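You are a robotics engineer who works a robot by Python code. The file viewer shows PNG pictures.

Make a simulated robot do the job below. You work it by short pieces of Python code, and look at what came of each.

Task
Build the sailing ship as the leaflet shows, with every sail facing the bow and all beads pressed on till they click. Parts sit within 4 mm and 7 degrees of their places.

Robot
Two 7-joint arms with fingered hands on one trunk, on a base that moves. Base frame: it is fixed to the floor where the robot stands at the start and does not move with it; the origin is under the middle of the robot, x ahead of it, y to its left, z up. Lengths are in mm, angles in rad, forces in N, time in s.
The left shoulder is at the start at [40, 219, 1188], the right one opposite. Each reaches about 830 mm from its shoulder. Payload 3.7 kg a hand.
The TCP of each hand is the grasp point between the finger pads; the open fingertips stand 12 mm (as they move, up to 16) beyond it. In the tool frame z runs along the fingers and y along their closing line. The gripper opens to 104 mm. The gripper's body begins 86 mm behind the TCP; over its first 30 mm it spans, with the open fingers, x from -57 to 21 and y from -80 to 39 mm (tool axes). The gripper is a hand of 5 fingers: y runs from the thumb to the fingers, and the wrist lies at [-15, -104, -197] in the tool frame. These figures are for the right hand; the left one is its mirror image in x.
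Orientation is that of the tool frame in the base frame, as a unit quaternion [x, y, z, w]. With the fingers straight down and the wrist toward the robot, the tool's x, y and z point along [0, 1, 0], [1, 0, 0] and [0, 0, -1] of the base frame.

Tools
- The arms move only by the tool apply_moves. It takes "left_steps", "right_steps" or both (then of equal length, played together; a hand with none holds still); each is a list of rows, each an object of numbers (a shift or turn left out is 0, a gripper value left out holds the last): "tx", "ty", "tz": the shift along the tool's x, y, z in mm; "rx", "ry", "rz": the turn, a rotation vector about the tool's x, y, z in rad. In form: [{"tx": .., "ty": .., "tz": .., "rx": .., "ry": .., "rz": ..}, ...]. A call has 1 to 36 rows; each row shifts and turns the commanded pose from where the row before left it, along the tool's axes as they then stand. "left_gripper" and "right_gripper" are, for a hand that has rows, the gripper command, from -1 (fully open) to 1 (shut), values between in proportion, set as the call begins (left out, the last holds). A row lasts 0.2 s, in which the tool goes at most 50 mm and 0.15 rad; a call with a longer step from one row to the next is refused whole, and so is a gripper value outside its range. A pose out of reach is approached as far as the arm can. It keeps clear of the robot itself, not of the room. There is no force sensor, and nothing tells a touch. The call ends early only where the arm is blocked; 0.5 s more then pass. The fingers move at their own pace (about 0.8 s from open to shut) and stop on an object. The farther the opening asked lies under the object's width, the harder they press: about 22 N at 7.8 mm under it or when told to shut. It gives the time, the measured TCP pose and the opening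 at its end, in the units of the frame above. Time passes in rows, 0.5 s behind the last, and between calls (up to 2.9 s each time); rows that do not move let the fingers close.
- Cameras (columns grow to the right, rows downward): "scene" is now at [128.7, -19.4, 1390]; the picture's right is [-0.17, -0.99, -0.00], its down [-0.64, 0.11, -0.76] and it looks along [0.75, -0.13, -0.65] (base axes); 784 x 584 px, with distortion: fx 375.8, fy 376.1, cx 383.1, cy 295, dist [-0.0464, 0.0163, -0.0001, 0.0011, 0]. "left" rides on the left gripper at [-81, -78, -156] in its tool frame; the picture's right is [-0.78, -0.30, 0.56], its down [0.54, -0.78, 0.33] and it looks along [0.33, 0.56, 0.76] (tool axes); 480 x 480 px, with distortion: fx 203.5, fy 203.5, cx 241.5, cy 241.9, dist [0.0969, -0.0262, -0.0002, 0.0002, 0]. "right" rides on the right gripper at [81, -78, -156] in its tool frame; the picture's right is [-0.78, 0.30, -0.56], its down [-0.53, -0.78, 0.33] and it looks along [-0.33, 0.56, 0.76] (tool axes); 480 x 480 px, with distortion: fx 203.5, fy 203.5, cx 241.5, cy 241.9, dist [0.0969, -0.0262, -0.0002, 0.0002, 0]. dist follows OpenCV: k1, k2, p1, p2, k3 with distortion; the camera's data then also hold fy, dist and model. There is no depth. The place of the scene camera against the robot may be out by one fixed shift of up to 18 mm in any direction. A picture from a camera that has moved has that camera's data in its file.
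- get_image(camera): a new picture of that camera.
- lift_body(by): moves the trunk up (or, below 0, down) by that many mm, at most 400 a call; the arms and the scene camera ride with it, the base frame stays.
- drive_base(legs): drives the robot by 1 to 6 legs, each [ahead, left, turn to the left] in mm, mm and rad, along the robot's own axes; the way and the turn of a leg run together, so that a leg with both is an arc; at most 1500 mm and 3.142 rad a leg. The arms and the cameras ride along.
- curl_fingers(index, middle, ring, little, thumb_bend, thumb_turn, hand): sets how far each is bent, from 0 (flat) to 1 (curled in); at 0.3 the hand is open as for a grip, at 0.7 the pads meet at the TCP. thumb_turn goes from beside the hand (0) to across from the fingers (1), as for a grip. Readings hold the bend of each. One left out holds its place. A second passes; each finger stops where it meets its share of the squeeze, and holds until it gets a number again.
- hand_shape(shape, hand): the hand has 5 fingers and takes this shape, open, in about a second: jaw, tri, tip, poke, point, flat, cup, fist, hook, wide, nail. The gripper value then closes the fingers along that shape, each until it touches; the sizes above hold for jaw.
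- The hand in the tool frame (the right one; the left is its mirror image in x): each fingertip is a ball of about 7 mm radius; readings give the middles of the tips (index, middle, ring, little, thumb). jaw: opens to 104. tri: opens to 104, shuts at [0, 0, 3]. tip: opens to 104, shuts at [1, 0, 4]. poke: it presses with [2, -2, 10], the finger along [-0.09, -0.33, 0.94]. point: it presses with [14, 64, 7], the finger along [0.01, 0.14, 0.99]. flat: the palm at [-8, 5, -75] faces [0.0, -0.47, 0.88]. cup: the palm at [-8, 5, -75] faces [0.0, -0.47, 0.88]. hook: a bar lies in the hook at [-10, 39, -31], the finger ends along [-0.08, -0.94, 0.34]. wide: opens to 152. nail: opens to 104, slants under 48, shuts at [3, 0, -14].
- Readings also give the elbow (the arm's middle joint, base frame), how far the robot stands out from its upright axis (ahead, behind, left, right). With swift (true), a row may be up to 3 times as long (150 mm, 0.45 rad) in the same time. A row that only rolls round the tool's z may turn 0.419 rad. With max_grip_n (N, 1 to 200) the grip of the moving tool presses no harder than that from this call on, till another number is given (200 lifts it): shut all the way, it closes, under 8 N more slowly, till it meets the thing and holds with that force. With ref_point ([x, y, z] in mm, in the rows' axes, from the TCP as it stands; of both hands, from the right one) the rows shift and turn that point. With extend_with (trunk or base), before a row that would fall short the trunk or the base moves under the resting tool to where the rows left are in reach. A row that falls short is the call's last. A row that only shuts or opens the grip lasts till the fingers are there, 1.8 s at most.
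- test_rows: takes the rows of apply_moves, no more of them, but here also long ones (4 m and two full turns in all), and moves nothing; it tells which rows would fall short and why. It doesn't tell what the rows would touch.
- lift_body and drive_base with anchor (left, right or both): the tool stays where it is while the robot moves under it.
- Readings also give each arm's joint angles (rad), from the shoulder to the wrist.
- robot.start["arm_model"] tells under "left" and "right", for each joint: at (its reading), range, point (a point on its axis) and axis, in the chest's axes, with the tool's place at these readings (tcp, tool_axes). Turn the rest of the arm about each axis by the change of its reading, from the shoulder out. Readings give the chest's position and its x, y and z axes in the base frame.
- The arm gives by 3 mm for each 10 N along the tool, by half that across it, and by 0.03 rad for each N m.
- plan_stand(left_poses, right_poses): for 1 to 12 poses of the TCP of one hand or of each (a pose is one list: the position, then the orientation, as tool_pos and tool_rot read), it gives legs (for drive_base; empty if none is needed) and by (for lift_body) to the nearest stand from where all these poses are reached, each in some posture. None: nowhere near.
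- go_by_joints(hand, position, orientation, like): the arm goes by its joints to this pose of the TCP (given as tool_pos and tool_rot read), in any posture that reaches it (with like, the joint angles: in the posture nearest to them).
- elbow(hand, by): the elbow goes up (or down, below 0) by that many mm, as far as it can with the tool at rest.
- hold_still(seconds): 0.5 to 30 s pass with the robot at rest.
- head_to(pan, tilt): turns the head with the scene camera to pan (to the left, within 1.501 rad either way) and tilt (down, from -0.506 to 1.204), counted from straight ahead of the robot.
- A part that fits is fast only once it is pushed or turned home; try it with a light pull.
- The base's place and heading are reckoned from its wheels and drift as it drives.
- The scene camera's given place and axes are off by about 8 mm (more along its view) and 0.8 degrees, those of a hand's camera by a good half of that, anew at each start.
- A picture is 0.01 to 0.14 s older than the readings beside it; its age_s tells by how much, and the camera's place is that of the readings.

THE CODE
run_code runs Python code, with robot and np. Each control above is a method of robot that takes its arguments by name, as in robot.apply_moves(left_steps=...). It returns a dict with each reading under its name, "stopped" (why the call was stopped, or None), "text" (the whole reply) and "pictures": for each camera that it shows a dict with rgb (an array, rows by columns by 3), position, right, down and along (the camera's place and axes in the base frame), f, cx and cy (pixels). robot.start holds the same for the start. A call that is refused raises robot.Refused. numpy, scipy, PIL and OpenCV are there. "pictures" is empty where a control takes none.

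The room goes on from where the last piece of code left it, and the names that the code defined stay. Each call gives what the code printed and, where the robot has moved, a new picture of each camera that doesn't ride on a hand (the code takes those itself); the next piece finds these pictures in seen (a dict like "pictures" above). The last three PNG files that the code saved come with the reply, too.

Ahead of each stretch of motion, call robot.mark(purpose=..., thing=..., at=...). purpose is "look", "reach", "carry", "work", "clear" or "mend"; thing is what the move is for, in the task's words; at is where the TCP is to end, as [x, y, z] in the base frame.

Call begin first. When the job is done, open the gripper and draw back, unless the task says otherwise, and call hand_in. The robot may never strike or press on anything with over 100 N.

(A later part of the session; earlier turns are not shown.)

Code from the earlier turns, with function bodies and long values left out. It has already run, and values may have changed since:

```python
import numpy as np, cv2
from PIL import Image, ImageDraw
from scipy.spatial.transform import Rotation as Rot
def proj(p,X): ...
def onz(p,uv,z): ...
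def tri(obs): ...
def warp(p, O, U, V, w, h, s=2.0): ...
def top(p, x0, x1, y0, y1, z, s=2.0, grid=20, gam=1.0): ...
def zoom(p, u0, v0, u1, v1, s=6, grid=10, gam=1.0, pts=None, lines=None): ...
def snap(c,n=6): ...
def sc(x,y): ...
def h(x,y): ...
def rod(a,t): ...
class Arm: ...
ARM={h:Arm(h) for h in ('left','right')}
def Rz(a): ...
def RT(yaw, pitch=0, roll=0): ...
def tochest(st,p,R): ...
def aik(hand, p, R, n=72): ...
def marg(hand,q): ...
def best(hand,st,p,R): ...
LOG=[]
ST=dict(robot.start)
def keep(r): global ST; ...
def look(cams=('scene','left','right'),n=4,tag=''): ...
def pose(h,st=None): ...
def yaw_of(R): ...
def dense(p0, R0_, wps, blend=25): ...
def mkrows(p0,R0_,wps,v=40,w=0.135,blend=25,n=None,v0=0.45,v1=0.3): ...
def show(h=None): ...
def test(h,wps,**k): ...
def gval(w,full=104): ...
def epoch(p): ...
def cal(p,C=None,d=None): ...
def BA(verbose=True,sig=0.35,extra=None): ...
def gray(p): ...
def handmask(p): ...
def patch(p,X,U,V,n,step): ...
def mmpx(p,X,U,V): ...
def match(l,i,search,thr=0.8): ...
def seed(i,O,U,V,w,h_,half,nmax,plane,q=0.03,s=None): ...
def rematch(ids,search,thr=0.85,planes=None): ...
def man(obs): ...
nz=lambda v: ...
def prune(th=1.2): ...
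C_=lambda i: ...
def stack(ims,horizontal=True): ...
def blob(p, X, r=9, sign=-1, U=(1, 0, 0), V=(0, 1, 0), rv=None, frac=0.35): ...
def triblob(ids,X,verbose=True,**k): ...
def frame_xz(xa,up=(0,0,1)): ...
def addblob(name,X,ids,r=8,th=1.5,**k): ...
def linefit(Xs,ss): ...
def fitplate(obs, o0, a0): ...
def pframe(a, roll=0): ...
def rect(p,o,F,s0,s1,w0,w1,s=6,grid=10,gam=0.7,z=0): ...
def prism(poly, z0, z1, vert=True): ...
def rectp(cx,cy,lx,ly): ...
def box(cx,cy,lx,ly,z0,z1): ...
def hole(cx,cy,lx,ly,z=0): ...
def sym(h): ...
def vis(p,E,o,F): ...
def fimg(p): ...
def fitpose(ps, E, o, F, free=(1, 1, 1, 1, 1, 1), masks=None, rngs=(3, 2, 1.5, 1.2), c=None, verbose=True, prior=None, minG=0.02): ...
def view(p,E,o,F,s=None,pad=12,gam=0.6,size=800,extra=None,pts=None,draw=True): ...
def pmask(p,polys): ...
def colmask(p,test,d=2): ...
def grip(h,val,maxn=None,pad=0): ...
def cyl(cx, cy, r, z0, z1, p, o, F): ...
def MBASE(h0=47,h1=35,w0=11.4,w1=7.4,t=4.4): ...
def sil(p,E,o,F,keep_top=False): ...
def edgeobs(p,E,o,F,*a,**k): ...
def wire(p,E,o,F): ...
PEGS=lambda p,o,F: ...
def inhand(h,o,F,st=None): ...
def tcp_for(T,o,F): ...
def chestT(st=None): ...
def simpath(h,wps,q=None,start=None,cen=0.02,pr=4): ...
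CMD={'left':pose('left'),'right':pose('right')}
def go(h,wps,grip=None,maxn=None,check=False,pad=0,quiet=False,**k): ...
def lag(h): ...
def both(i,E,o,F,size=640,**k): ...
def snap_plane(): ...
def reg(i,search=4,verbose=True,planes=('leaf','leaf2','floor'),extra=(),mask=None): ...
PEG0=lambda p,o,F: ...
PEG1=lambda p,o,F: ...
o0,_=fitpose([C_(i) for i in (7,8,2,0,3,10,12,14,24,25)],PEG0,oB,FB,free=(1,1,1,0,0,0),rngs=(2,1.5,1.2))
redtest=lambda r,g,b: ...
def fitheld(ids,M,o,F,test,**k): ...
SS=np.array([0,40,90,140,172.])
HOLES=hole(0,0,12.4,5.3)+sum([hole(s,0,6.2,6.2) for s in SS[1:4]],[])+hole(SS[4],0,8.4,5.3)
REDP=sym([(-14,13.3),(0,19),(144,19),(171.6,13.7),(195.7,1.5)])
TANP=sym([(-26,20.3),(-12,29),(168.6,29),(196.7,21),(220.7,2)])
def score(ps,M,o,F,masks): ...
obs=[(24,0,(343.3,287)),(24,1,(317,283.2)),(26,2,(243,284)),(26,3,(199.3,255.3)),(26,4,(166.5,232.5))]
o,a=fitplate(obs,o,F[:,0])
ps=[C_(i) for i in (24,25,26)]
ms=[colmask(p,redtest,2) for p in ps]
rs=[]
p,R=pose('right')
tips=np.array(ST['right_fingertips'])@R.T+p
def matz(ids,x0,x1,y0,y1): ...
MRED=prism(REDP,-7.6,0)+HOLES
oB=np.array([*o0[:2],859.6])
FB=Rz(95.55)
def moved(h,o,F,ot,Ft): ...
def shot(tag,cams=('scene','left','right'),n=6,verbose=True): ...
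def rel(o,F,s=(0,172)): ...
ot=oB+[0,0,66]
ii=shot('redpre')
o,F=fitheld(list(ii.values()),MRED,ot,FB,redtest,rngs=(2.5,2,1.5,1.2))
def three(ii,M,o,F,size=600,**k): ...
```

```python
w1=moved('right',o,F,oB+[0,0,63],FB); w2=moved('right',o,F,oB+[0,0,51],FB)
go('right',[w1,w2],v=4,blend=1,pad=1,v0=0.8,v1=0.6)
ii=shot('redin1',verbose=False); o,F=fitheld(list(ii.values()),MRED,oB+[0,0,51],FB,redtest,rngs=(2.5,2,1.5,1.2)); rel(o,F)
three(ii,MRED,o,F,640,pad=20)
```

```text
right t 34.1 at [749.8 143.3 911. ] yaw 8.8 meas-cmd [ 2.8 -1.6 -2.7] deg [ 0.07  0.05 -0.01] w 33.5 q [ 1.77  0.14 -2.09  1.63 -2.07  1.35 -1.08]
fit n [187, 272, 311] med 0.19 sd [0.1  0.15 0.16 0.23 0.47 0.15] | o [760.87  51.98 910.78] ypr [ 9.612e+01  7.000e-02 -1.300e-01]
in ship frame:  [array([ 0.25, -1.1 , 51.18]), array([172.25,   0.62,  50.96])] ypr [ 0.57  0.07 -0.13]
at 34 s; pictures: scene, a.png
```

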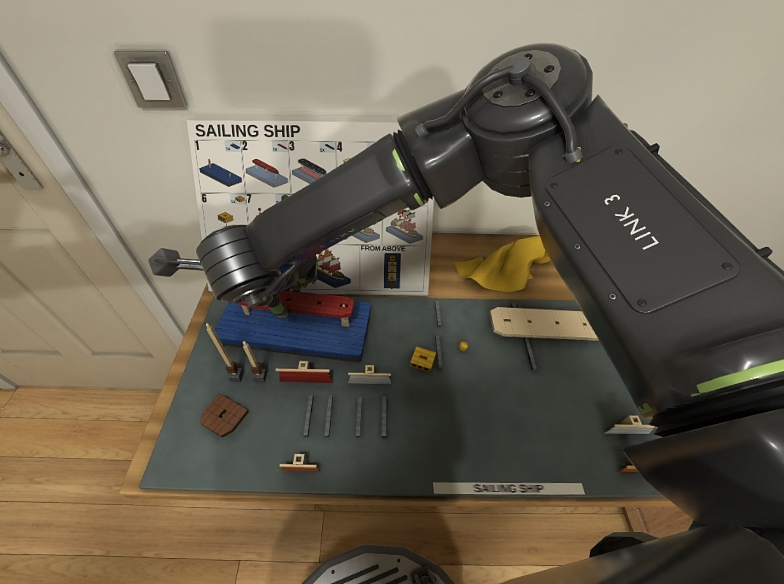

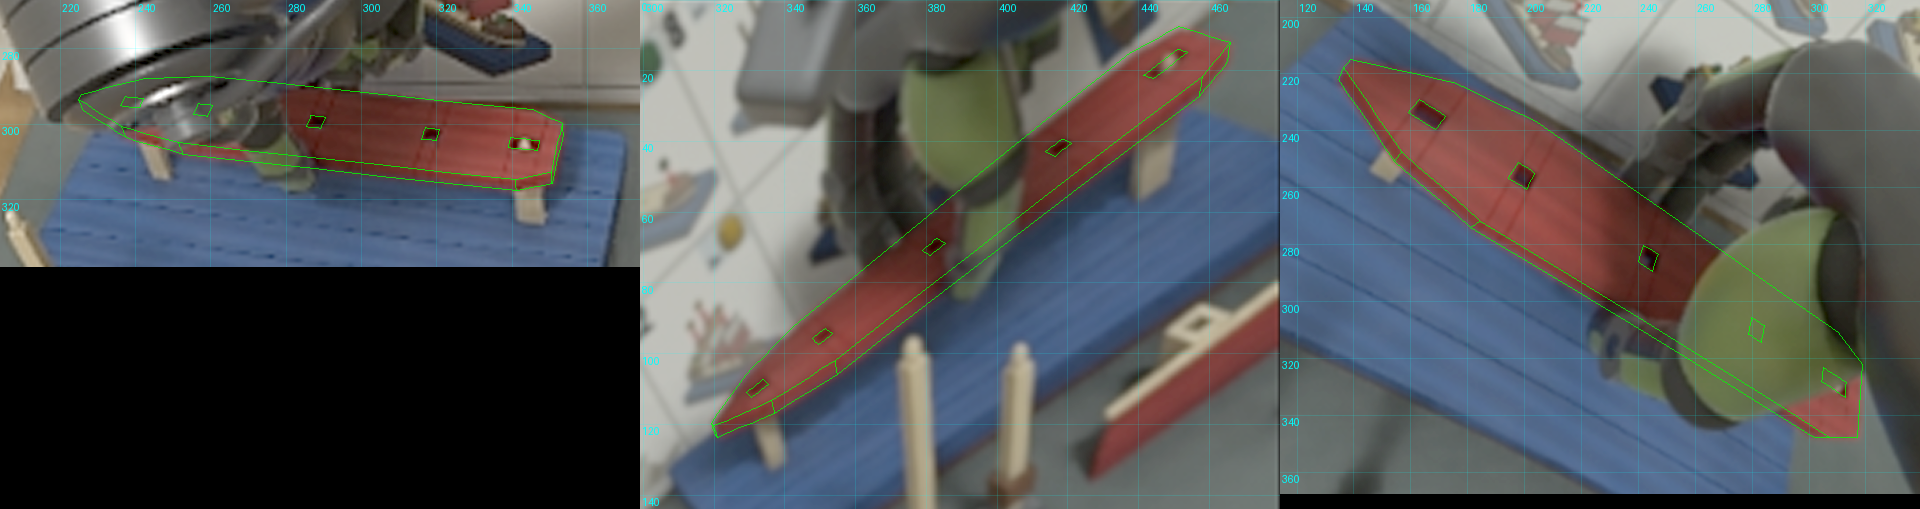

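```python
Ft=FB@Rz(0.3); ot=oB+FB@[0,-0.8,0]
w1=moved('right',o,F,ot+[0,0,49],Ft); w2=moved('right',o,F,ot+[0,0,34],Ft)
go('right',[w1,w2],v=4,blend=1,pad=1,v0=0.8,v1=0.6)
ii=shot('redin2',verbose=False); o,F=fitheld(list(ii.values()),MRED,ot+[0,0,34],Ft,redtest,rngs=(3,2.5,2,1.5,1.2)); rel(o,F)
three(ii,MRED,o,F,640,pad=20)
```

```text
right t 35.5 at [748.5 144.2 895.8] yaw 8.1 meas-cmd [ 1.4 -0.5 -0.9] deg [-0.12 -0.27 -0.39] w 33.4 q [ 1.68  0.15 -2.04  1.61 -2.14  1.39 -1.08]
fit n [144, 256, 307] med 0.19 sd [0.11 0.14 0.18 0.25 0.47 0.16] | o [759.9   51.84 894.39] ypr [ 9.553e+01  2.000e-02 -3.900e-01]
in ship frame:  [array([ 0.21, -0.11, 34.79]), array([ 1.7221e+02, -1.7000e-01,  3.4720e+01])] ypr [-0.02  0.02 -0.39]
at 36 s; pictures: scene, a.png
```

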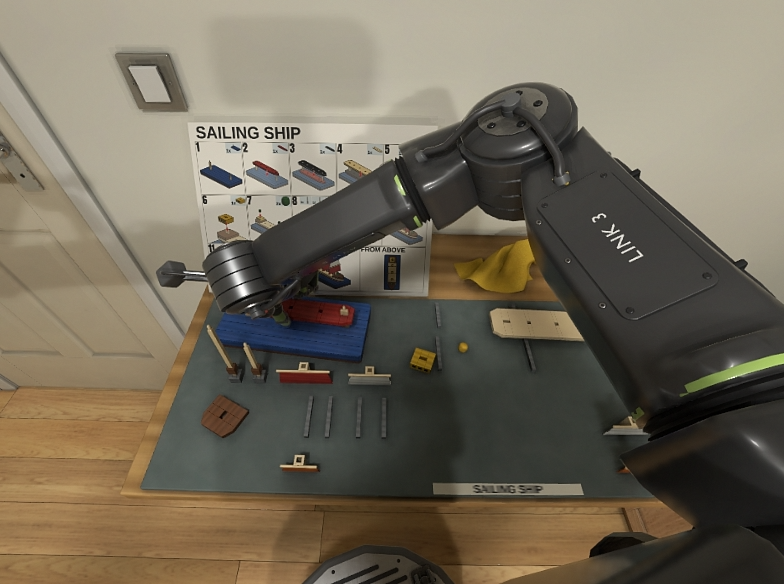

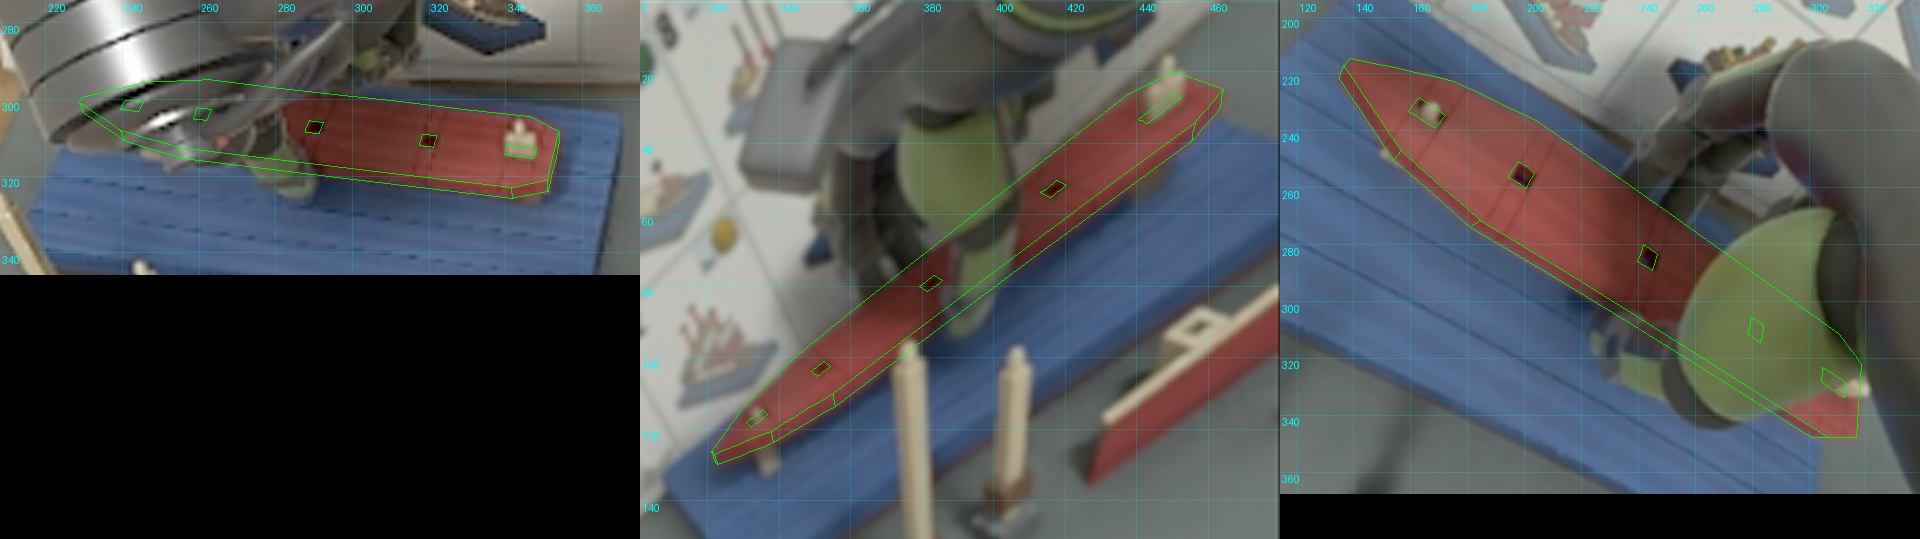

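```python
go('right',[(CMD['right'][0]+[0,0,-23.5],CMD['right'][1])],v=8,pad=0,v0=0.6,v1=0.4)
robot.mark(purpose='clear',thing='red hull plate',at=(CMD['right'][0]+[0,0,70]).tolist())
grip('right',gval(66),pad=0)
ii=shot('reddown',verbose=False); o,F=fitheld(list(ii.values()),MRED,oB+[0,0,8],FB,redtest,rngs=(3,2.5,2,1.5,1.2)); rel(o,F)
stack([top(C_(i),730,930,-670,-410,844,s=3.3,gam=0.55) for i in (11,12)]).save('a.png')
```

```text
right t 37.0 at [748.5 143.9 874.9] yaw 8.2 meas-cmd [ 1.4 -0.8  1.7] deg [-0.06 -0.01 -0.31] w 34.1 q [ 1.64  0.14 -2.06  1.58 -2.18  1.37 -1.06]
right [748.4 141.8 872.8] yaw 8.1 z-axis [ 0.041 -0.004 -0.999] w 72.1 q [ 1.64  0.14 -2.07  1.58 -2.18  1.37 -1.06] elbow [725.4, -136.4, 1202.1]
t 38.5 stopped None chest [292.1, -118.5, 1190.6]
[[8.7, 39.9, 3.5], [-8.2, 40.1, 3.5], [-25.0, -7.1, -56.2], [-35.5, -8.0, -64.6], [-0.4, -50.1, 3.2]]
fit n [133, 258, 307] med 0.18 sd [0.13 0.15 0.2  0.28 0.48 0.19] | o [760.04  51.88 867.74] ypr [ 9.566e+01  9.000e-02 -9.000e-01]
in ship frame:  [array([ 0.24, -0.26,  8.14]), array([1.7224e+02, 8.0000e-02, 7.8700e+00])] ypr [ 0.11  0.09 -0.9 ]
at 39 s; pictures: scene, a.png
```

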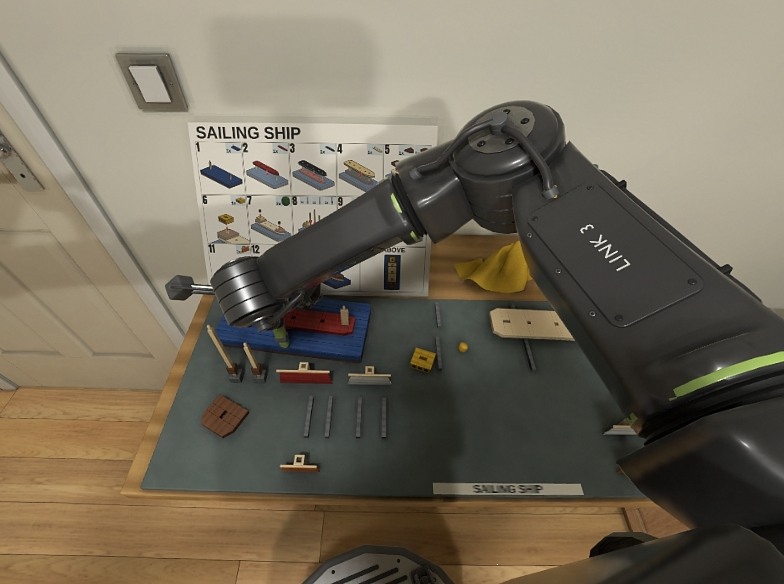

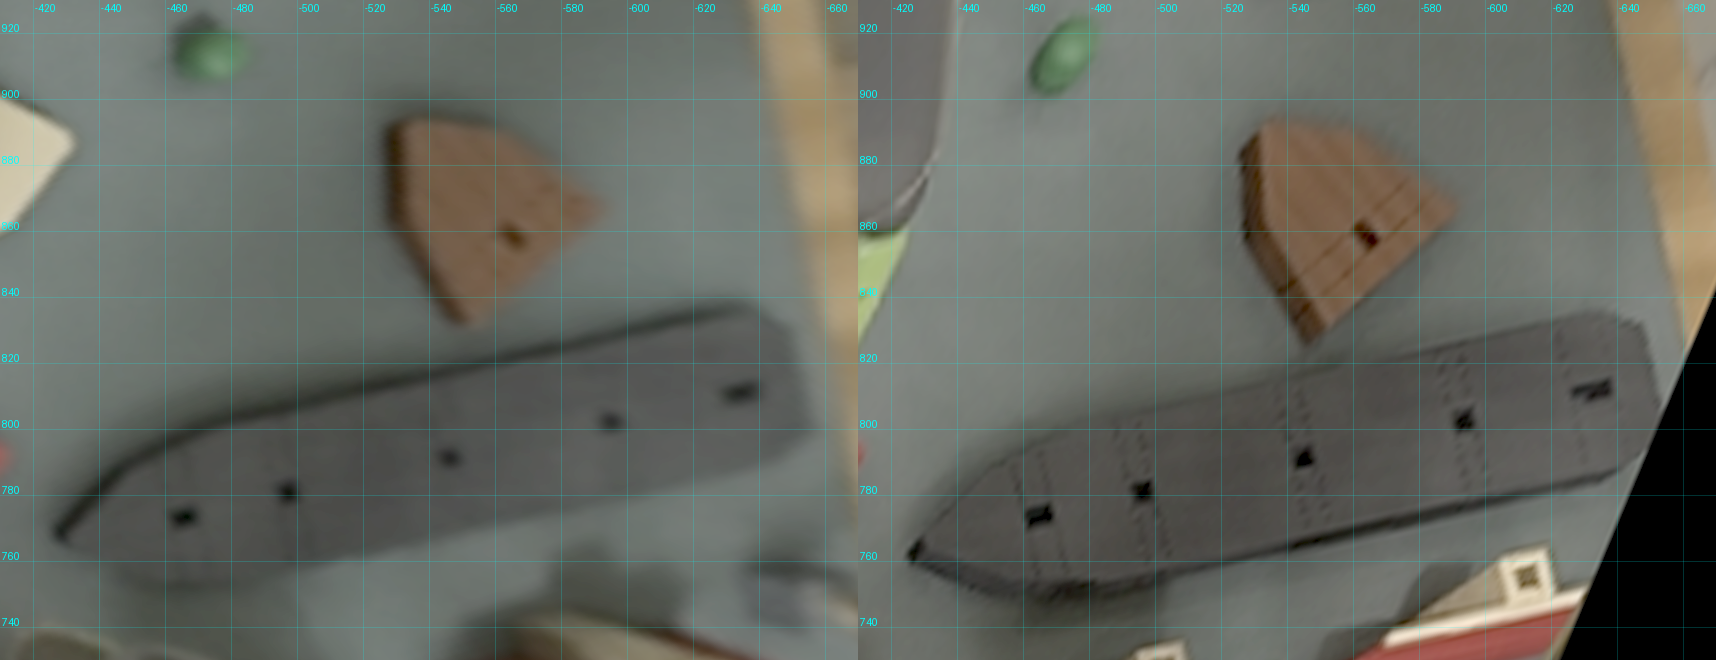

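```python
BLKP=sym([(-20,16.8),(-6,24),(156,24),(184,17.3),(208,1.8)]); MBLK=prism(BLKP,-7.8,0)+HOLES
oK,FK=fitpose([C_(i) for i in (7,11,12,13,15)],MBLK,[811,-633,844],Rz(102.6),c=(86,0,0),rngs=(3,2,1.5,1.2),minG=0.01)
# sleeve holes
SH={}
for nm,uv7,zz in (('red1',(301.5,364.2),868),('white1',(367.8,368.3),862),('orange1',(298.7,457),858),('white2',(632,418.5),862),('white3',(695,418.7),862),('red2',(768,417),868),('orange2',(640,458),858)):
    X=onz(C_(7),uv7,zz); ids=[7,0,3,10]+{'red1':[8,25,1],'white1':[2,1],'orange1':[1,5],'white2':[9,13,15],'white3':[9,13,15],'red2':[9],'orange2':[9,13]}[nm]
    if nm=='red2': ids=[7,10,9]
    print(nm,end=' '); SH[nm]=triblob(ids,X,r=4.5)
stack([zoom(C_(15),110,60,260,200,s=6,gam=0.6),zoom(C_(13),0,0,240,220,s=4,gam=0.6)]).save('a.png')
```

```text
fit n [301, 178, 289, 273, 320] med 0.19 sd [0.05 0.09 0.09 0.12 0.25 0.07] | o [ 810.95 -632.56  844.92] ypr [ 1.0264e+02  6.0000e-02 -7.1000e-01]
red1 [675.7  94.9 863.4] [(0.3, -3.7), (-2.2, 0.2), (2.9, -1.4), (0.0, -3.7), (1.1, 2.1), (1.6, 1.9), (1.4, 2.0)]
white1 [684.2  -9.6 868.4] [(0.1, 0.2), (-0.2, -0.0), (0.1, -0.1), (0.0, 0.0), (0.1, -0.0), (0.0, 0.0)]
orange1 [536.1  48.7 860.1] [(-0.1, -0.1), (0.2, 0.0), (0.1, 0.1), (-0.2, 0.1), (-0.1, 0.1), (-0.1, -0.0)]
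white2 [ 697.3 -400.3  861. ] [(0.5, -0.6), (0.8, 0.8), (0.9, 1.6), (0.5, -0.5), (1.2, -4.9), (3.2, -0.4), (1.8, 2.1)]
white3 [ 722.1 -492.5  856.4] [(-1.4, -1.8), (-0.2, 0.9), (-0.6, 1.9), (-1.5, -2.0), (1.3, 1.3), (0.6, -1.6), (-2.2, -3.4)]
red2 [ 746.9 -600.7  854. ] [(-1.9, 0.6), (-1.9, 0.7), (2.4, -0.0)]
orange2 [ 642.4 -402.6  854.6] [(0.6, -0.2), (0.7, 0.6), (0.5, 1.2), (0.5, -0.3), (1.3, -5.1), (3.5, 1.1)]
at 39 s; pictures: a.png
```

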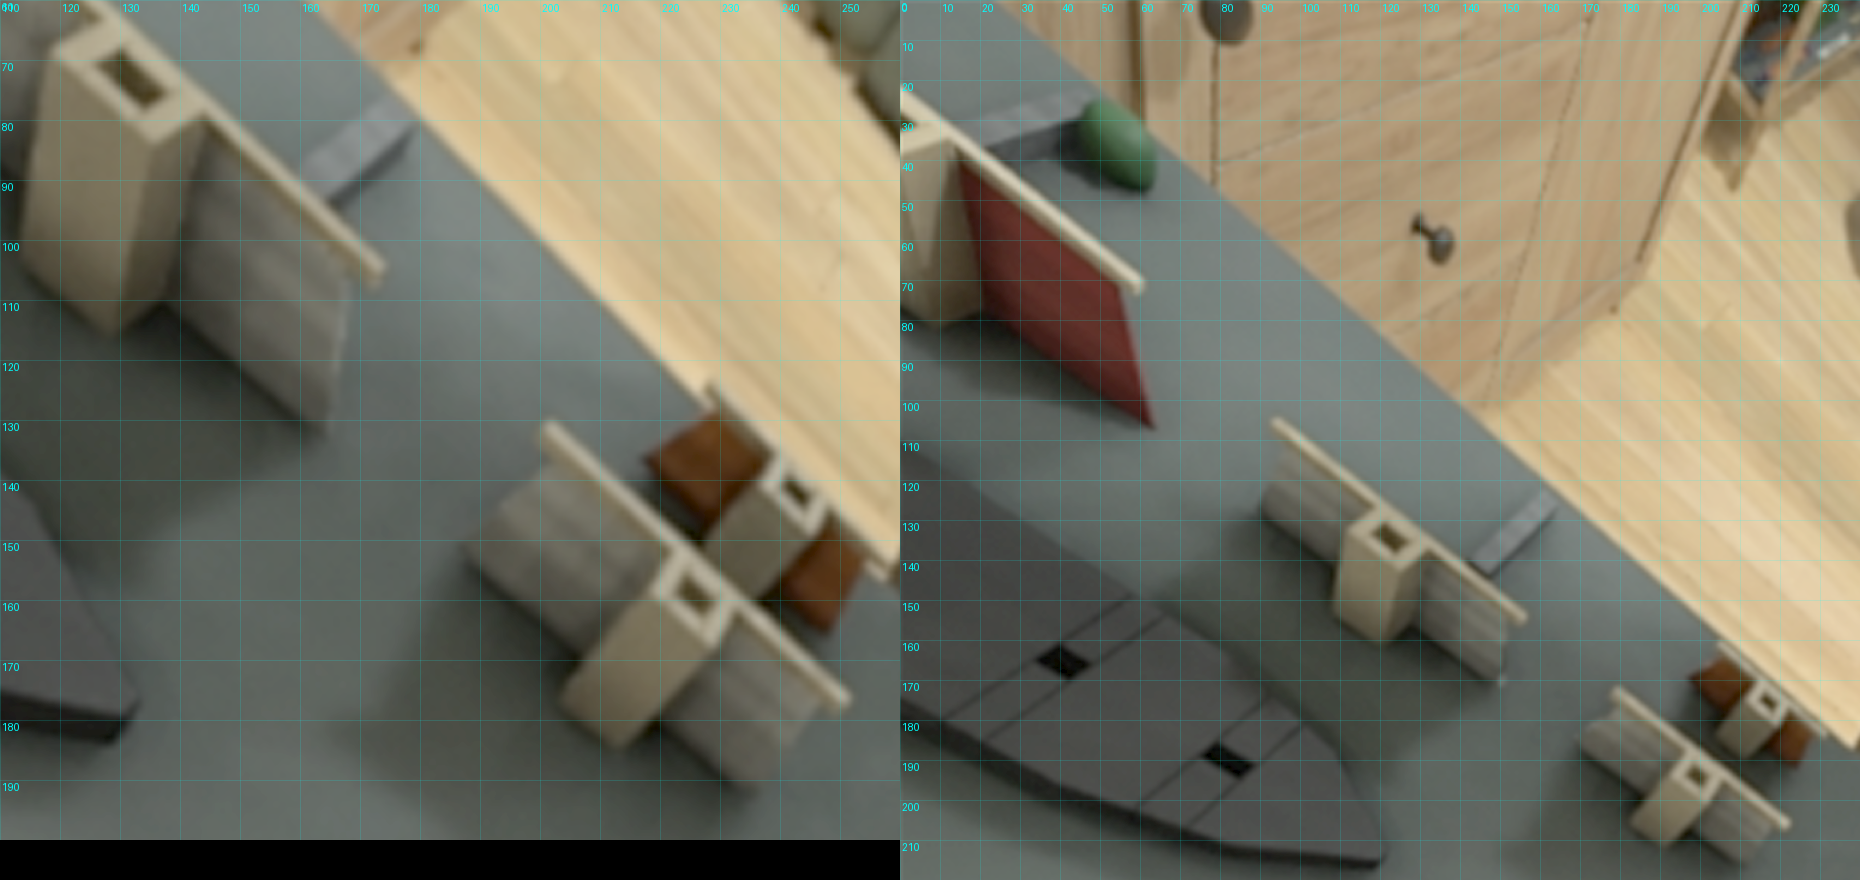

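```python
for nm,uv7,zz in (('red1',(301.5,364.2),874),('white1',(367.8,368.3),868),('orange1',(298.7,457),860),('white2',(632,418.5),868),('white3',(695,418.7),868),('red2',(768,417),874),('orange2',(640,458),860)):
    X=onz(C_(7),uv7,zz); ids=[7,0,3,10]+{'red1':[8,25,1],'white1':[2,1],'orange1':[1,5],'white2':[9,13,15],'white3':[9,13,15],'red2':[9],'orange2':[9,13]}[nm]
    if nm=='red2': ids=[7,10,9]
    print(nm,end=' '); SH[nm]=triblob(ids,X,r=4.5)
print('white3 yard end',tri([(C_(15),(173,105.5)),(C_(13),(156,154.3))])[0],tri([(C_(13),(93.3,105.3)),(C_(7),(721,428))])[0])
print('white3 cloth corner',tri([(C_(15),(164.3,132.8)),(C_(13),(150.8,171))])[0],'sleeve foot',tri([(C_(15),(128.7,116)),(C_(13),(120.5,161))])[0])
FS=Rz(192.5)
stack([stack([rect(C_(i),SH[n],Rz(102.5),-50,50,-14,24,s=6,gam=0.7) for n,i in (('white1',7),('white1',2),('white2',9))]),stack([rect(C_(i),SH[n],Rz(102.5),-50,50,-14,24,s=6,gam=0.7) for n,i in (('white3',13),('white2',15),('red1',7))]),stack([rect(C_(i),SH[n],Rz(102.5),-50,50,-14,24,s=6,gam=0.7) for n,i in (('red2',9),('orange1',7),('orange2',9))])],False).save('a.png')
```

```text
red1 [663.1  88.2 875.4] [(0.2, 0.1), (-0.1, 0.0), (0.0, 0.1), (-0.1, 0.1), (-0.1, -0.2), (-0.1, -0.3), (0.0, 0.0)]
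white1 [684.2  -9.6 868.4] [(0.1, 0.2), (-0.2, -0.0), (0.1, -0.1), (0.0, 0.0), (0.1, -0.0), (0.0, 0.0)]
orange1 [536.1  48.7 860.1] [(-0.1, -0.1), (0.2, 0.0), (0.1, 0.1), (-0.2, 0.1), (-0.1, 0.1), (-0.1, -0.0)]
white2 [ 692.3 -394.6  868.4] [(-0.2, -0.2), (0.1, -0.1), (0.3, 0.1), (-0.3, -0.1), (-0.1, 0.2), (-0.2, -0.0), (0.2, 0.1)]
white3 [ 712.1 -484.3  868.3] [(-0.0, 0.1), (0.0, -0.1), (-0.0, -0.1), (-0.1, -0.0), (-0.0, 0.2), (-0.3, 0.0), (0.1, -0.0)]
red2 [ 734.  -581.9  876.2] [(-0.0, -0.1), (0.1, 0.1), (-0.1, 0.0)]
orange2 [ 639.  -398.   860.6] [(-0.1, 0.2), (0.1, -0.1), (0.0, -0.1), (-0.2, 0.0), (0.1, 0.2), (-0.1, 0.2)]
white3 yard end [ 694.69413393 -456.27841325  864.0538085 ] [ 709.00766104 -518.6195836   863.79024288]
white3 cloth corner [ 691.81494314 -455.39521285  830.02564431] sleeve foot [ 713.8681772  -478.47726528  833.00845791]
at 39 s; pictures: a.png
```

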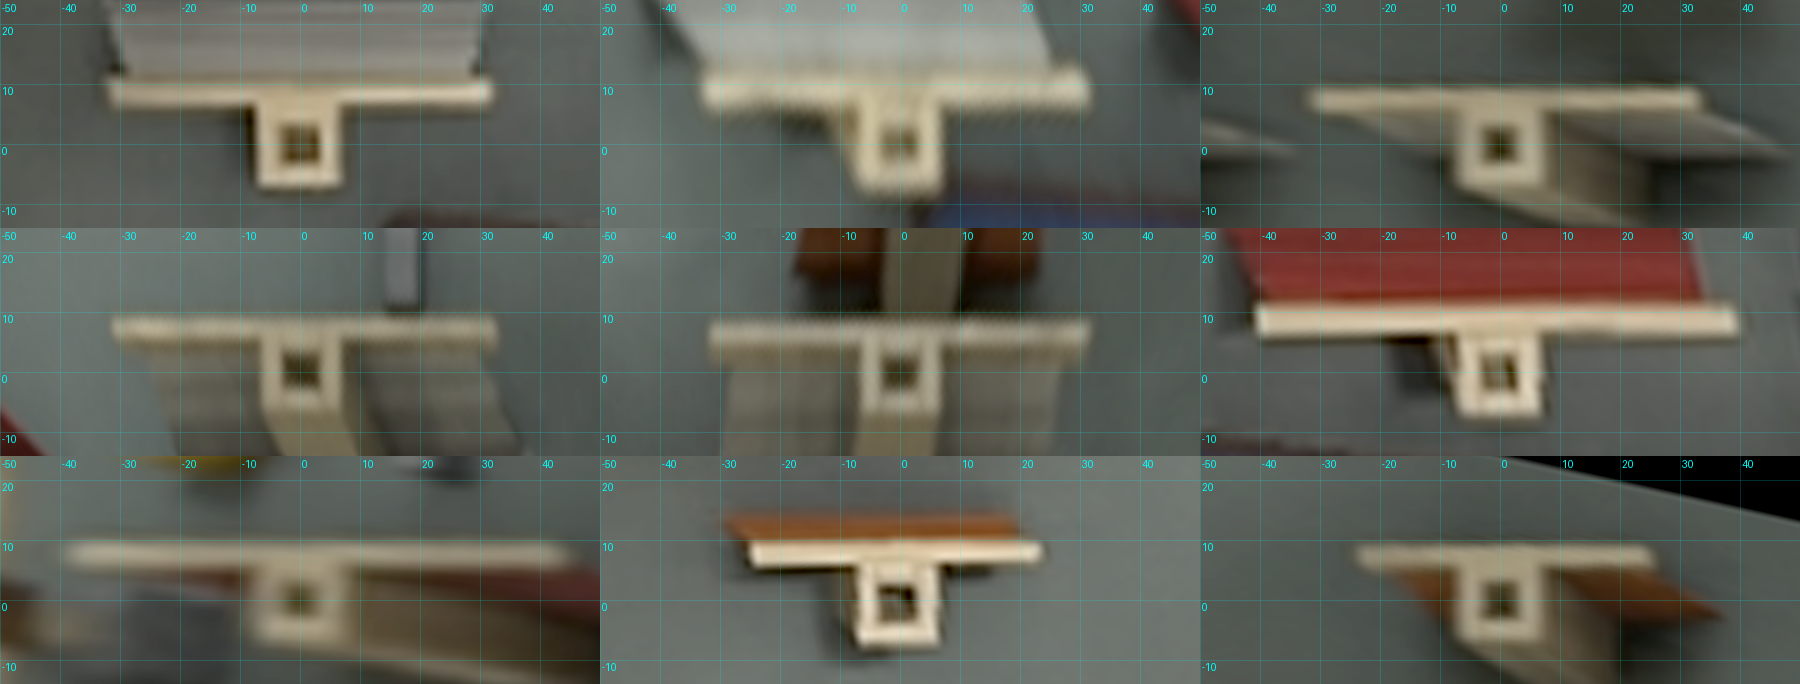

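```python
def toolcam(i):
    p=C_(i); h_=p['cam']; tp,tR=pose(h_,p['st']); q=dict(p); q.update(position=tR.T@(p['position']-tp),right=tR.T@p['right'],down=tR.T@p['down'],along=tR.T@p['along']); return q
def handview(i,x=0,s=4.2):
    im=warp(toolcam(i),[x,-90,-110],[0,1,0],[0,0,1],180,135,s); im=Image.fromarray((255*(im/255.)**0.55).astype(np.uint8)); d=ImageDraw.Draw(im,'RGBA')
    for y in range(-80,90,20): d.line([((y+90)*s,0),((y+90)*s,im.height)],fill=(0,255,255,60)); d.text(((y+90)*s+2,2),str(y),fill=(0,255,255,255))
    for z in range(-100,25,20): d.line([(0,(z+110)*s),(im.width,(z+110)*s)],fill=(0,255,255,60)); d.text((2,(z+110)*s),str(z),fill=(0,255,255,255))
    return im
iL=ii['left']; tp,tR=pose('right')
def sideview(i,st,h_='right',x=0,s=4.2):
    tp,tR=pose(h_,st); im=warp(C_(i),tp+tR@[x,-90,-110],tR[:,1],tR[:,2],180,135,s); im=Image.fromarray((255*(im/255.)**0.55).astype(np.uint8)); d=ImageDraw.Draw(im,'RGBA')
    for y in range(-80,90,20): d.line([((y+90)*s,0),((y+90)*s,im.height)],fill=(0,255,255,60)); d.text(((y+90)*s+2,2),str(y),fill=(0,255,255,255))
    for z in range(-100,25,20): d.line([(0,(z+110)*s),(im.width,(z+110)*s)],fill=(0,255,255,60)); d.text((2,(z+110)*s),str(z),fill=(0,255,255,255))
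    return im
stack([stack([handview(13,4),handview(26,4)]),stack([sideview(7,LOG[7]['st']),sideview(10,LOG[10]['st'])])],False).save('a.png')
```

```text
at 39 s; pictures: a.png
```

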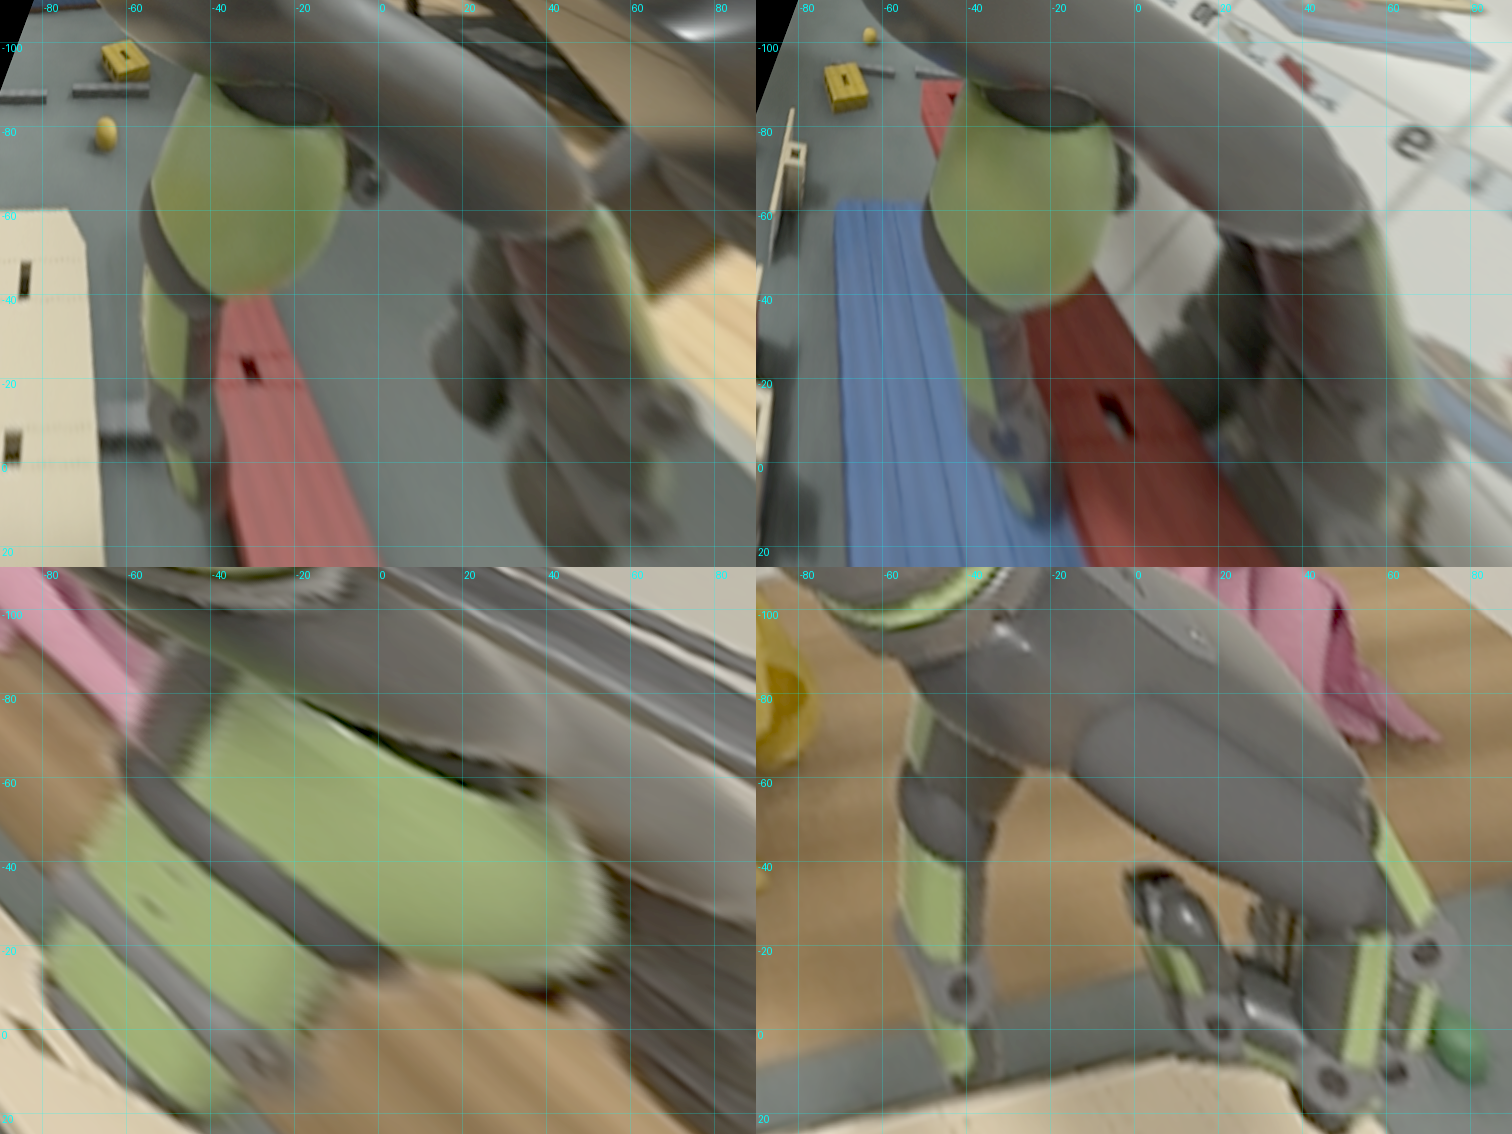

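```python
def rebase(h,g=0.5):
    p,R=pose(h); c,Q=CMD[h]; CMD[h]=(c+g*(p-c),Rot.from_rotvec(g*Rot.from_matrix(R@Q.T).as_rotvec()).as_matrix()@Q)
c,Q=CMD['right']; CMD['right']=(c+[2.0,-1.3,-1.0],Rot.from_rotvec([-.1,-.02,-.23],degrees=True).as_matrix()@Q)
ZM=836.4
FK=Rz(102.64); pg=oK+FK@[101,0,0]; pg[2]=ZM+13.0; Rg=RT(12.64); print(pg)
c,Q=CMD['right']
robot.mark(purpose='reach',thing='black hull plate',at=pg.tolist())
go('right',[(c+[0,0,85],Q),([775,-480,950],Rg),(pg+[0,0,42],Rg)],grip=gval(60),v=48,blend=40,check=True,pad=1)
ii=shot('preblack',cams=('scene','right')); print(ST['right_fingertips'])
view(C_(ii['right']),MBLK,oK,FK,size=1100,pad=50,gam=0.5).save('a.png')
```

```text
[ 788.84666961 -534.00608656  849.4       ]
NOT MOVED: right hand would fall short: row 10, 11 (row 10: joint 4 at its end (1 is at the shoulder); short by 37.0 mm and 0.0 rad; another posture of the arm reaches the last pose; with extend_with the robot looks for a place from which the rows are in reach)
right fingertips at the last pose, as now bent (base frame): [[827.0, -516.0, 888.0], [830.0, -533.0, 888.0], [788.0, -560.0, 948.0], [790.0, -572.0, 955.0], [742.0, -545.0, 890.0]]
Traceback (most recent call last):
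  File "code45", line 9, in <module>
    go('right',[(c+[0,0,85],Q),([775,-480,950],Rg),(pg+[0,0,42],Rg)],grip=gval(60),v=48,blend=40,check=True,pad=1)
    ~~^^^^^^^^^^^^^^^^^^^^^^^^^^^^^^^^^^^^^^^^^^^^^^^^^^^^^^^^^^^^^^^^^^^^^^^^^^^^^^^^^^^^^^^^^^^^^^^^^^^^^^^^^^^^
  File "code33", line 11, in go
    if not t.startswith('every row is in reach'): print('NOT MOVED:',t); raise RuntimeError('reach')
                                                                         ^^^^^^^^^^^^^^^^^^^^^^^^^^^
RuntimeError: reach
at 39 s; pictures: scene
```

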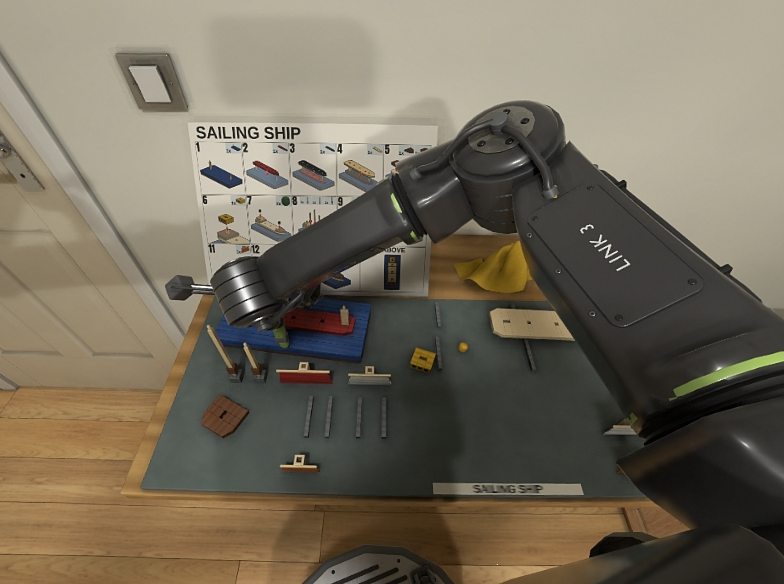

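```python
def sols(h,p,R,minm=0.05,nmax=12):
    c,Q=chestT(); q,el=aik(h,Q.T@(np.array(p,float)-c),Q.T@R,n=48); m=marg(h,q); k=np.where(m>minm)[0]
    for i in k[::max(1,len(k)//nmax)]: print(np.round(q[i],2),'m %.2f'%m[i],'elbow',np.round(c+Q@el[i]))
sols('right',pg,Rg,0.0,20)
c,Q=CMD['right']
wps=[(c+[0,0,85],Q),([800,-60,950],RT(5)),([870,-300,935],RT(0)),([810,-500,920],RT(10)),(pg+[0,0,42],Rg),(pg,Rg)]
simpath('right',wps,pr=6)
rows=mkrows(*CMD['right'],wps,v=48,blend=40); print(robot.test_rows(right_steps=rows)['text'])
```

```text
[-0.63  0.53  1.15  1.81  1.07 -1.27 -0.39] m 0.52 elbow [ 413. -510.  974.]
[-0.11  0.37  1.36  1.81  0.71 -1.68 -0.72] m 0.32 elbow [ 491. -409.  905.]
[ 0.41  0.32  1.61  1.81  0.21 -1.92 -1.21] m 0.08 elbow [ 605. -320.  922.]
[ 0.93  0.41  1.86  1.81 -0.37 -1.88 -1.76] m 0.13 elbow [ 708. -280. 1018.]
[ 1.45  0.59  2.04  1.81 -0.83 -1.58 -2.2 ] m 0.43 elbow [ 756. -306. 1153.]
[ 2.03  0.83  2.09  1.81 -1.15 -1.13 -2.5 ] m 0.48 elbow [ 731. -387. 1271.]
[ 2.8   1.04  1.89  1.81 -1.42 -0.62 -2.69] m 0.17 elbow [ 642. -490. 1324.]
[-0.63  0.53  1.15  1.81 -2.07  1.27  2.75] m 0.25 elbow [ 413. -510.  974.]
[-0.11  0.37  1.36  1.81 -2.43  1.68  2.42] m 0.32 elbow [ 491. -409.  905.]
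[0.93 0.41 1.86 1.81 2.77 1.88 1.38] m 0.09 elbow [ 708. -280. 1018.]
[1.45 0.59 2.04 1.81 2.31 1.58 0.94] m 0.43 elbow [ 756. -306. 1153.]
[2.03 0.83 2.09 1.81 1.99 1.13 0.64] m 0.48 elbow [ 731. -387. 1271.]
[2.8  1.04 1.89 1.81 1.72 0.62 0.45] m 0.17 elbow [ 642. -490. 1324.]
[-1.11  2.31 -1.05  1.81 -1.15 -1.13 -2.5 ] m 0.04 elbow [ 731. -387. 1271.]
[-0.34  2.1  -1.26  1.81 -1.42 -0.62 -2.69] m 0.31 elbow [ 642. -490. 1324.]
[ 0.71  2.06 -1.75  1.81 -2.02 -0.1  -2.47] m 0.51 elbow [ 526. -571. 1290.]
[ 1.57  2.24 -2.06  1.81  1.51 -0.46 -0.09] m 0.33 elbow [ 431. -599. 1182.]
[ 2.19  2.48 -2.07  1.81  1.24 -0.98 -0.25] m 0.08 elbow [ 397. -560. 1046.]
[-0.69  2.17 -1.13  1.81  1.83  0.83  0.52] m 0.39 elbow [ 683. -449. 1313.]
[ 0.28  2.04 -1.54  1.81  1.53  0.3   0.41] m 0.52 elbow [ 572. -544. 1314.]
[ 1.96  2.38 -2.09  1.81 -1.8   0.77  2.97] m 0.03 elbow [ 402. -583. 1100.]
[748. 142. 873.] 8 [ 1.63  0.15 -2.06  1.58 -2.18  1.36 -1.07] err 0.0 elbow [ 723. -133. 1201.]
[752. 133. 952.] 8 [ 1.77  0.22 -1.97  1.68 -2.07  1.44 -1.15] err 0.0 elbow [ 729. -157. 1248.]
[773.  50. 954.] 7 [ 1.82  0.48 -2.02  1.93 -2.11  1.43 -1.13] err 0.0 elbow [ 750. -237. 1256.]
[794. -38. 951.] 5 [ 1.86  0.77 -2.08  2.12 -2.19  1.4  -1.2 ] err 0.0 elbow [ 750. -330. 1251.]
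[ 819. -124.  946.] 4 [ 1.88  1.09 -2.12  2.22 -2.28  1.35 -1.36] err 0.0 elbow [ 722. -426. 1232.]
[ 844. -211.  941.] 2 [ 1.87  1.42 -2.1   2.22 -2.34  1.26 -1.62] err 0.0 elbow [ 666. -506. 1203.]
[ 866. -297.  935.] 0 [ 1.84  1.68 -2.04  2.15 -2.32  1.14 -1.91] err 0.0 elbow [ 602. -555. 1179.]
[ 845. -383.  929.] 4 [ 1.77  1.98 -1.95  2.13 -2.21  0.98 -2.29] err 0.0 elbow [ 516. -589. 1164.]
[ 819. -469.  922.] 8 [ 1.63  2.19 -1.85  2.02 -1.94  0.77 -2.75] err 0.0 elbow [ 448. -598. 1176.]
[ 790. -531.  881.] 12 [ 0.96  2.16 -1.78  1.89 -1.57  0.14 -3.  ] err 6.2 elbow [ 479. -584. 1281.]
[ 789. -534.  849.] 13 [ 0.93  2.08 -1.86  1.83 -1.57  0.03 -3.  ] err 4.3 elbow [ 501. -583. 1272.]
right hand would fall short: row 18, 19 (row 18: joint 7 at its end (1 is at the shoulder); short by 15.0 mm and 0.017 rad; another posture of the arm reaches the last pose; with extend_with the robot looks for a place from which the rows are in reach)
right fingertips at the last pose, as now bent (base frame): [[826.0, -516.0, 846.0], [830.0, -533.0, 846.0], [788.0, -560.0, 906.0], [789.0, -572.0, 913.0], [741.0, -545.0, 848.0]]
at 39 s; pictures: scene
```

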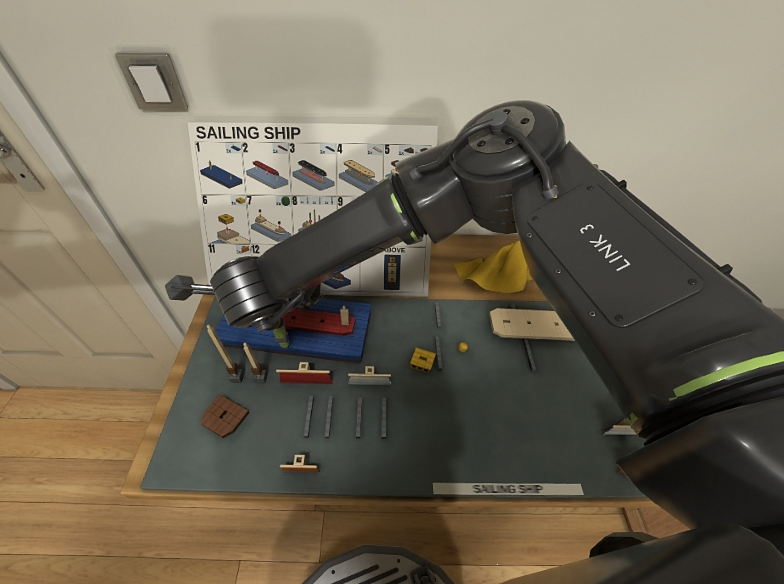

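```python
HP=np.array([[8,45,12],[-10,45,12],[0,-45,12],[10,70,-25],[-58,60,-30],[81,-78,-156],[115,-95,-190],[100,-55,-170],[0,-60,-60]])
def jpath(h,q0,q1,n=10):
    a=ARM[h]; c,Q=chestT(); sg=np.array([1 if h=='right' else -1,1,1])
    for t in np.linspace(0,1,n+1):
        p,R,Ps=a.fk(q0+t*(q1-q0)); X=c+((HP*sg)@R.T+p)@Q.T
        print(np.round(c+Q@p),'zmin %.0f xmax %.0f ymax %.0f'%(X[:,2].min(),X[:,0].max(),X[:,1].max()),'elbow',np.round(c+Q@Ps[3]))
def near_sol(h,p,R,like,w=None):
    c,Q=chestT(); q,el=aik(h,Q.T@(np.array(p,float)-c),Q.T@R,n=180); d=np.linalg.norm(q-like,axis=1); i=np.argmin(d); return q[i]
c,Q=CMD['right']
wA=[(c+[0,0,85],Q),([810,-60,965],RT(3)),([880,-300,975],RT(-3))]
qA=simpath('right',wA,pr=100)
pB=pg+[0,0,110]; qB=near_sol('right',pB,Rg,np.array([1.7,2.2,-2.0,1.9,1.3,-0.8,-0.1])); print(np.round(qB,2))
jpath('right',qA,qB)
print('down'); qC=simpath('right',[(pg,Rg)],q=qB,start=(pB,Rg),pr=100)
print('to ship'); qD=simpath('right',[(pg+[0,0,80],Rg),([870,-300,935],RT(5)),([800,-60,955],RT(5)),([748,150,950],RT(5.5))],q=qC,start=(pg,Rg),pr=12)
print('to tan'); qE=simpath('right',[([790,-60,960],RT(50)),([850,-250,940],RT(130)),([860,-300,900],RT(192)),([860,-300,850],RT(192))],q=qD,start=(np.array([748,150,950.]),RT(5.5)),pr=12)
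```

```text
[748. 142. 873.] 8 [ 1.63  0.15 -2.06  1.58 -2.18  1.36 -1.07] err 0.0 elbow [ 723. -133. 1201.]
[ 880. -300.  975.] -3 [ 1.94  1.66 -1.99  2.12 -2.22  1.27 -1.95] err 0.0 elbow [ 609. -551. 1181.]
[ 1.71  2.36 -1.71  1.92  1.53 -0.92 -0.1 ]
[ 880. -300.  975.] zmin 963 xmax 950 ymax -180 elbow [ 609. -551. 1181.]
[ 843. -242.  976.] zmin 949 xmax 917 ymax -220 elbow [ 590. -561. 1174.]
[ 831. -199. 1020.] zmin 961 xmax 897 ymax -182 elbow [ 571. -570. 1169.]
[ 851. -191. 1087.] zmin 1004 xmax 899 ymax -179 elbow [ 551. -578. 1164.]
[ 893. -229. 1147.] zmin 1070 xmax 921 ymax -202 elbow [ 530. -585. 1160.]
[ 939. -306. 1177.] zmin 1096 xmax 963 ymax -244 elbow [ 509. -590. 1158.]
[ 966. -403. 1164.] zmin 1051 xmax 991 ymax -319 elbow [ 487. -594. 1156.]
[ 960. -492. 1115.] zmin 1024 xmax 991 ymax -416 elbow [ 464. -596. 1156.]
[ 921. -548. 1048.] zmin 1038 xmax 962 ymax -459 elbow [ 442. -597. 1157.]
[ 859. -560.  989.] zmin 974 xmax 923 ymax -444 elbow [ 419. -596. 1159.]
[ 788. -534.  960.] zmin 948 xmax 859 ymax -443 elbow [ 397. -594. 1161.]
down
[ 789. -534.  959.] 13 [ 1.7   2.35 -1.71  1.92  1.53 -0.92 -0.09] err 0.0 elbow [ 398. -594. 1162.]
[ 789. -534.  849.] 13 [ 1.75  2.3  -2.09  1.81  1.43 -0.59 -0.11] err 0.0 elbow [ 416. -595. 1148.]
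to ship
[ 789. -534.  849.] 13 [ 1.73  2.29 -2.09  1.81  1.43 -0.58 -0.11] err 0.0 elbow [ 417. -595. 1151.]
[ 822. -439.  932.] 10 [ 1.57  2.14 -1.8   2.08  1.16 -0.78  0.51] err 0.0 elbow [ 463. -598. 1188.]
[ 861. -268.  938.] 5 [ 1.62  1.62 -1.83  2.17  0.83 -1.12  1.25] err 0.0 elbow [ 619. -545. 1188.]
[810. -96. 952.] 5 [ 1.6   1.05 -1.77  2.2   0.84 -1.49  1.72] err 0.0 elbow [ 733. -408. 1195.]
[766.  79. 952.] 5 [ 1.6   0.45 -1.75  1.83  0.95 -1.61  1.91] err 0.0 elbow [ 754. -220. 1199.]
[748. 150. 950.] 6 [ 1.6   0.22 -1.75  1.59  0.98 -1.59  1.9 ] err 0.0 elbow [ 731. -151. 1199.]
to tan
[748. 150. 950.] 6 [ 1.61  0.21 -1.76  1.59  0.99 -1.59  1.9 ] err 0.0 elbow [ 731. -150. 1200.]
[780. -12. 958.] 40 [ 1.7   0.94 -1.86  2.13  0.91 -1.11  1.28] err 0.0 elbow [ 744. -376. 1213.]
[ 808. -118.  954.] 74 [ 1.73  1.35 -1.89  2.02  1.58 -0.76 -0.08] err 0.0 elbow [ 682. -489. 1200.]
[ 834. -200.  945.] 109 [ 1.62  1.38 -1.79  1.65  2.19 -1.13 -1.25] err 0.0 elbow [ 676. -496. 1193.]
[ 852. -261.  931.] 143 [ 1.55  1.25 -1.77  1.31  2.24 -1.58 -1.93] err 0.0 elbow [ 701. -464. 1187.]
[ 858. -288.  909.] 178 [ 1.55  1.12 -1.84  1.19  2.07 -1.81 -2.48] err 0.0 elbow [ 723. -429. 1184.]
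[ 860. -300.  850.] -168 [ 1.46  1.04 -1.93  1.13  1.98 -1.74 -2.75] err 0.0 elbow [ 732. -407. 1166.]
at 39 s; pictures: none, as the robot has not moved
```

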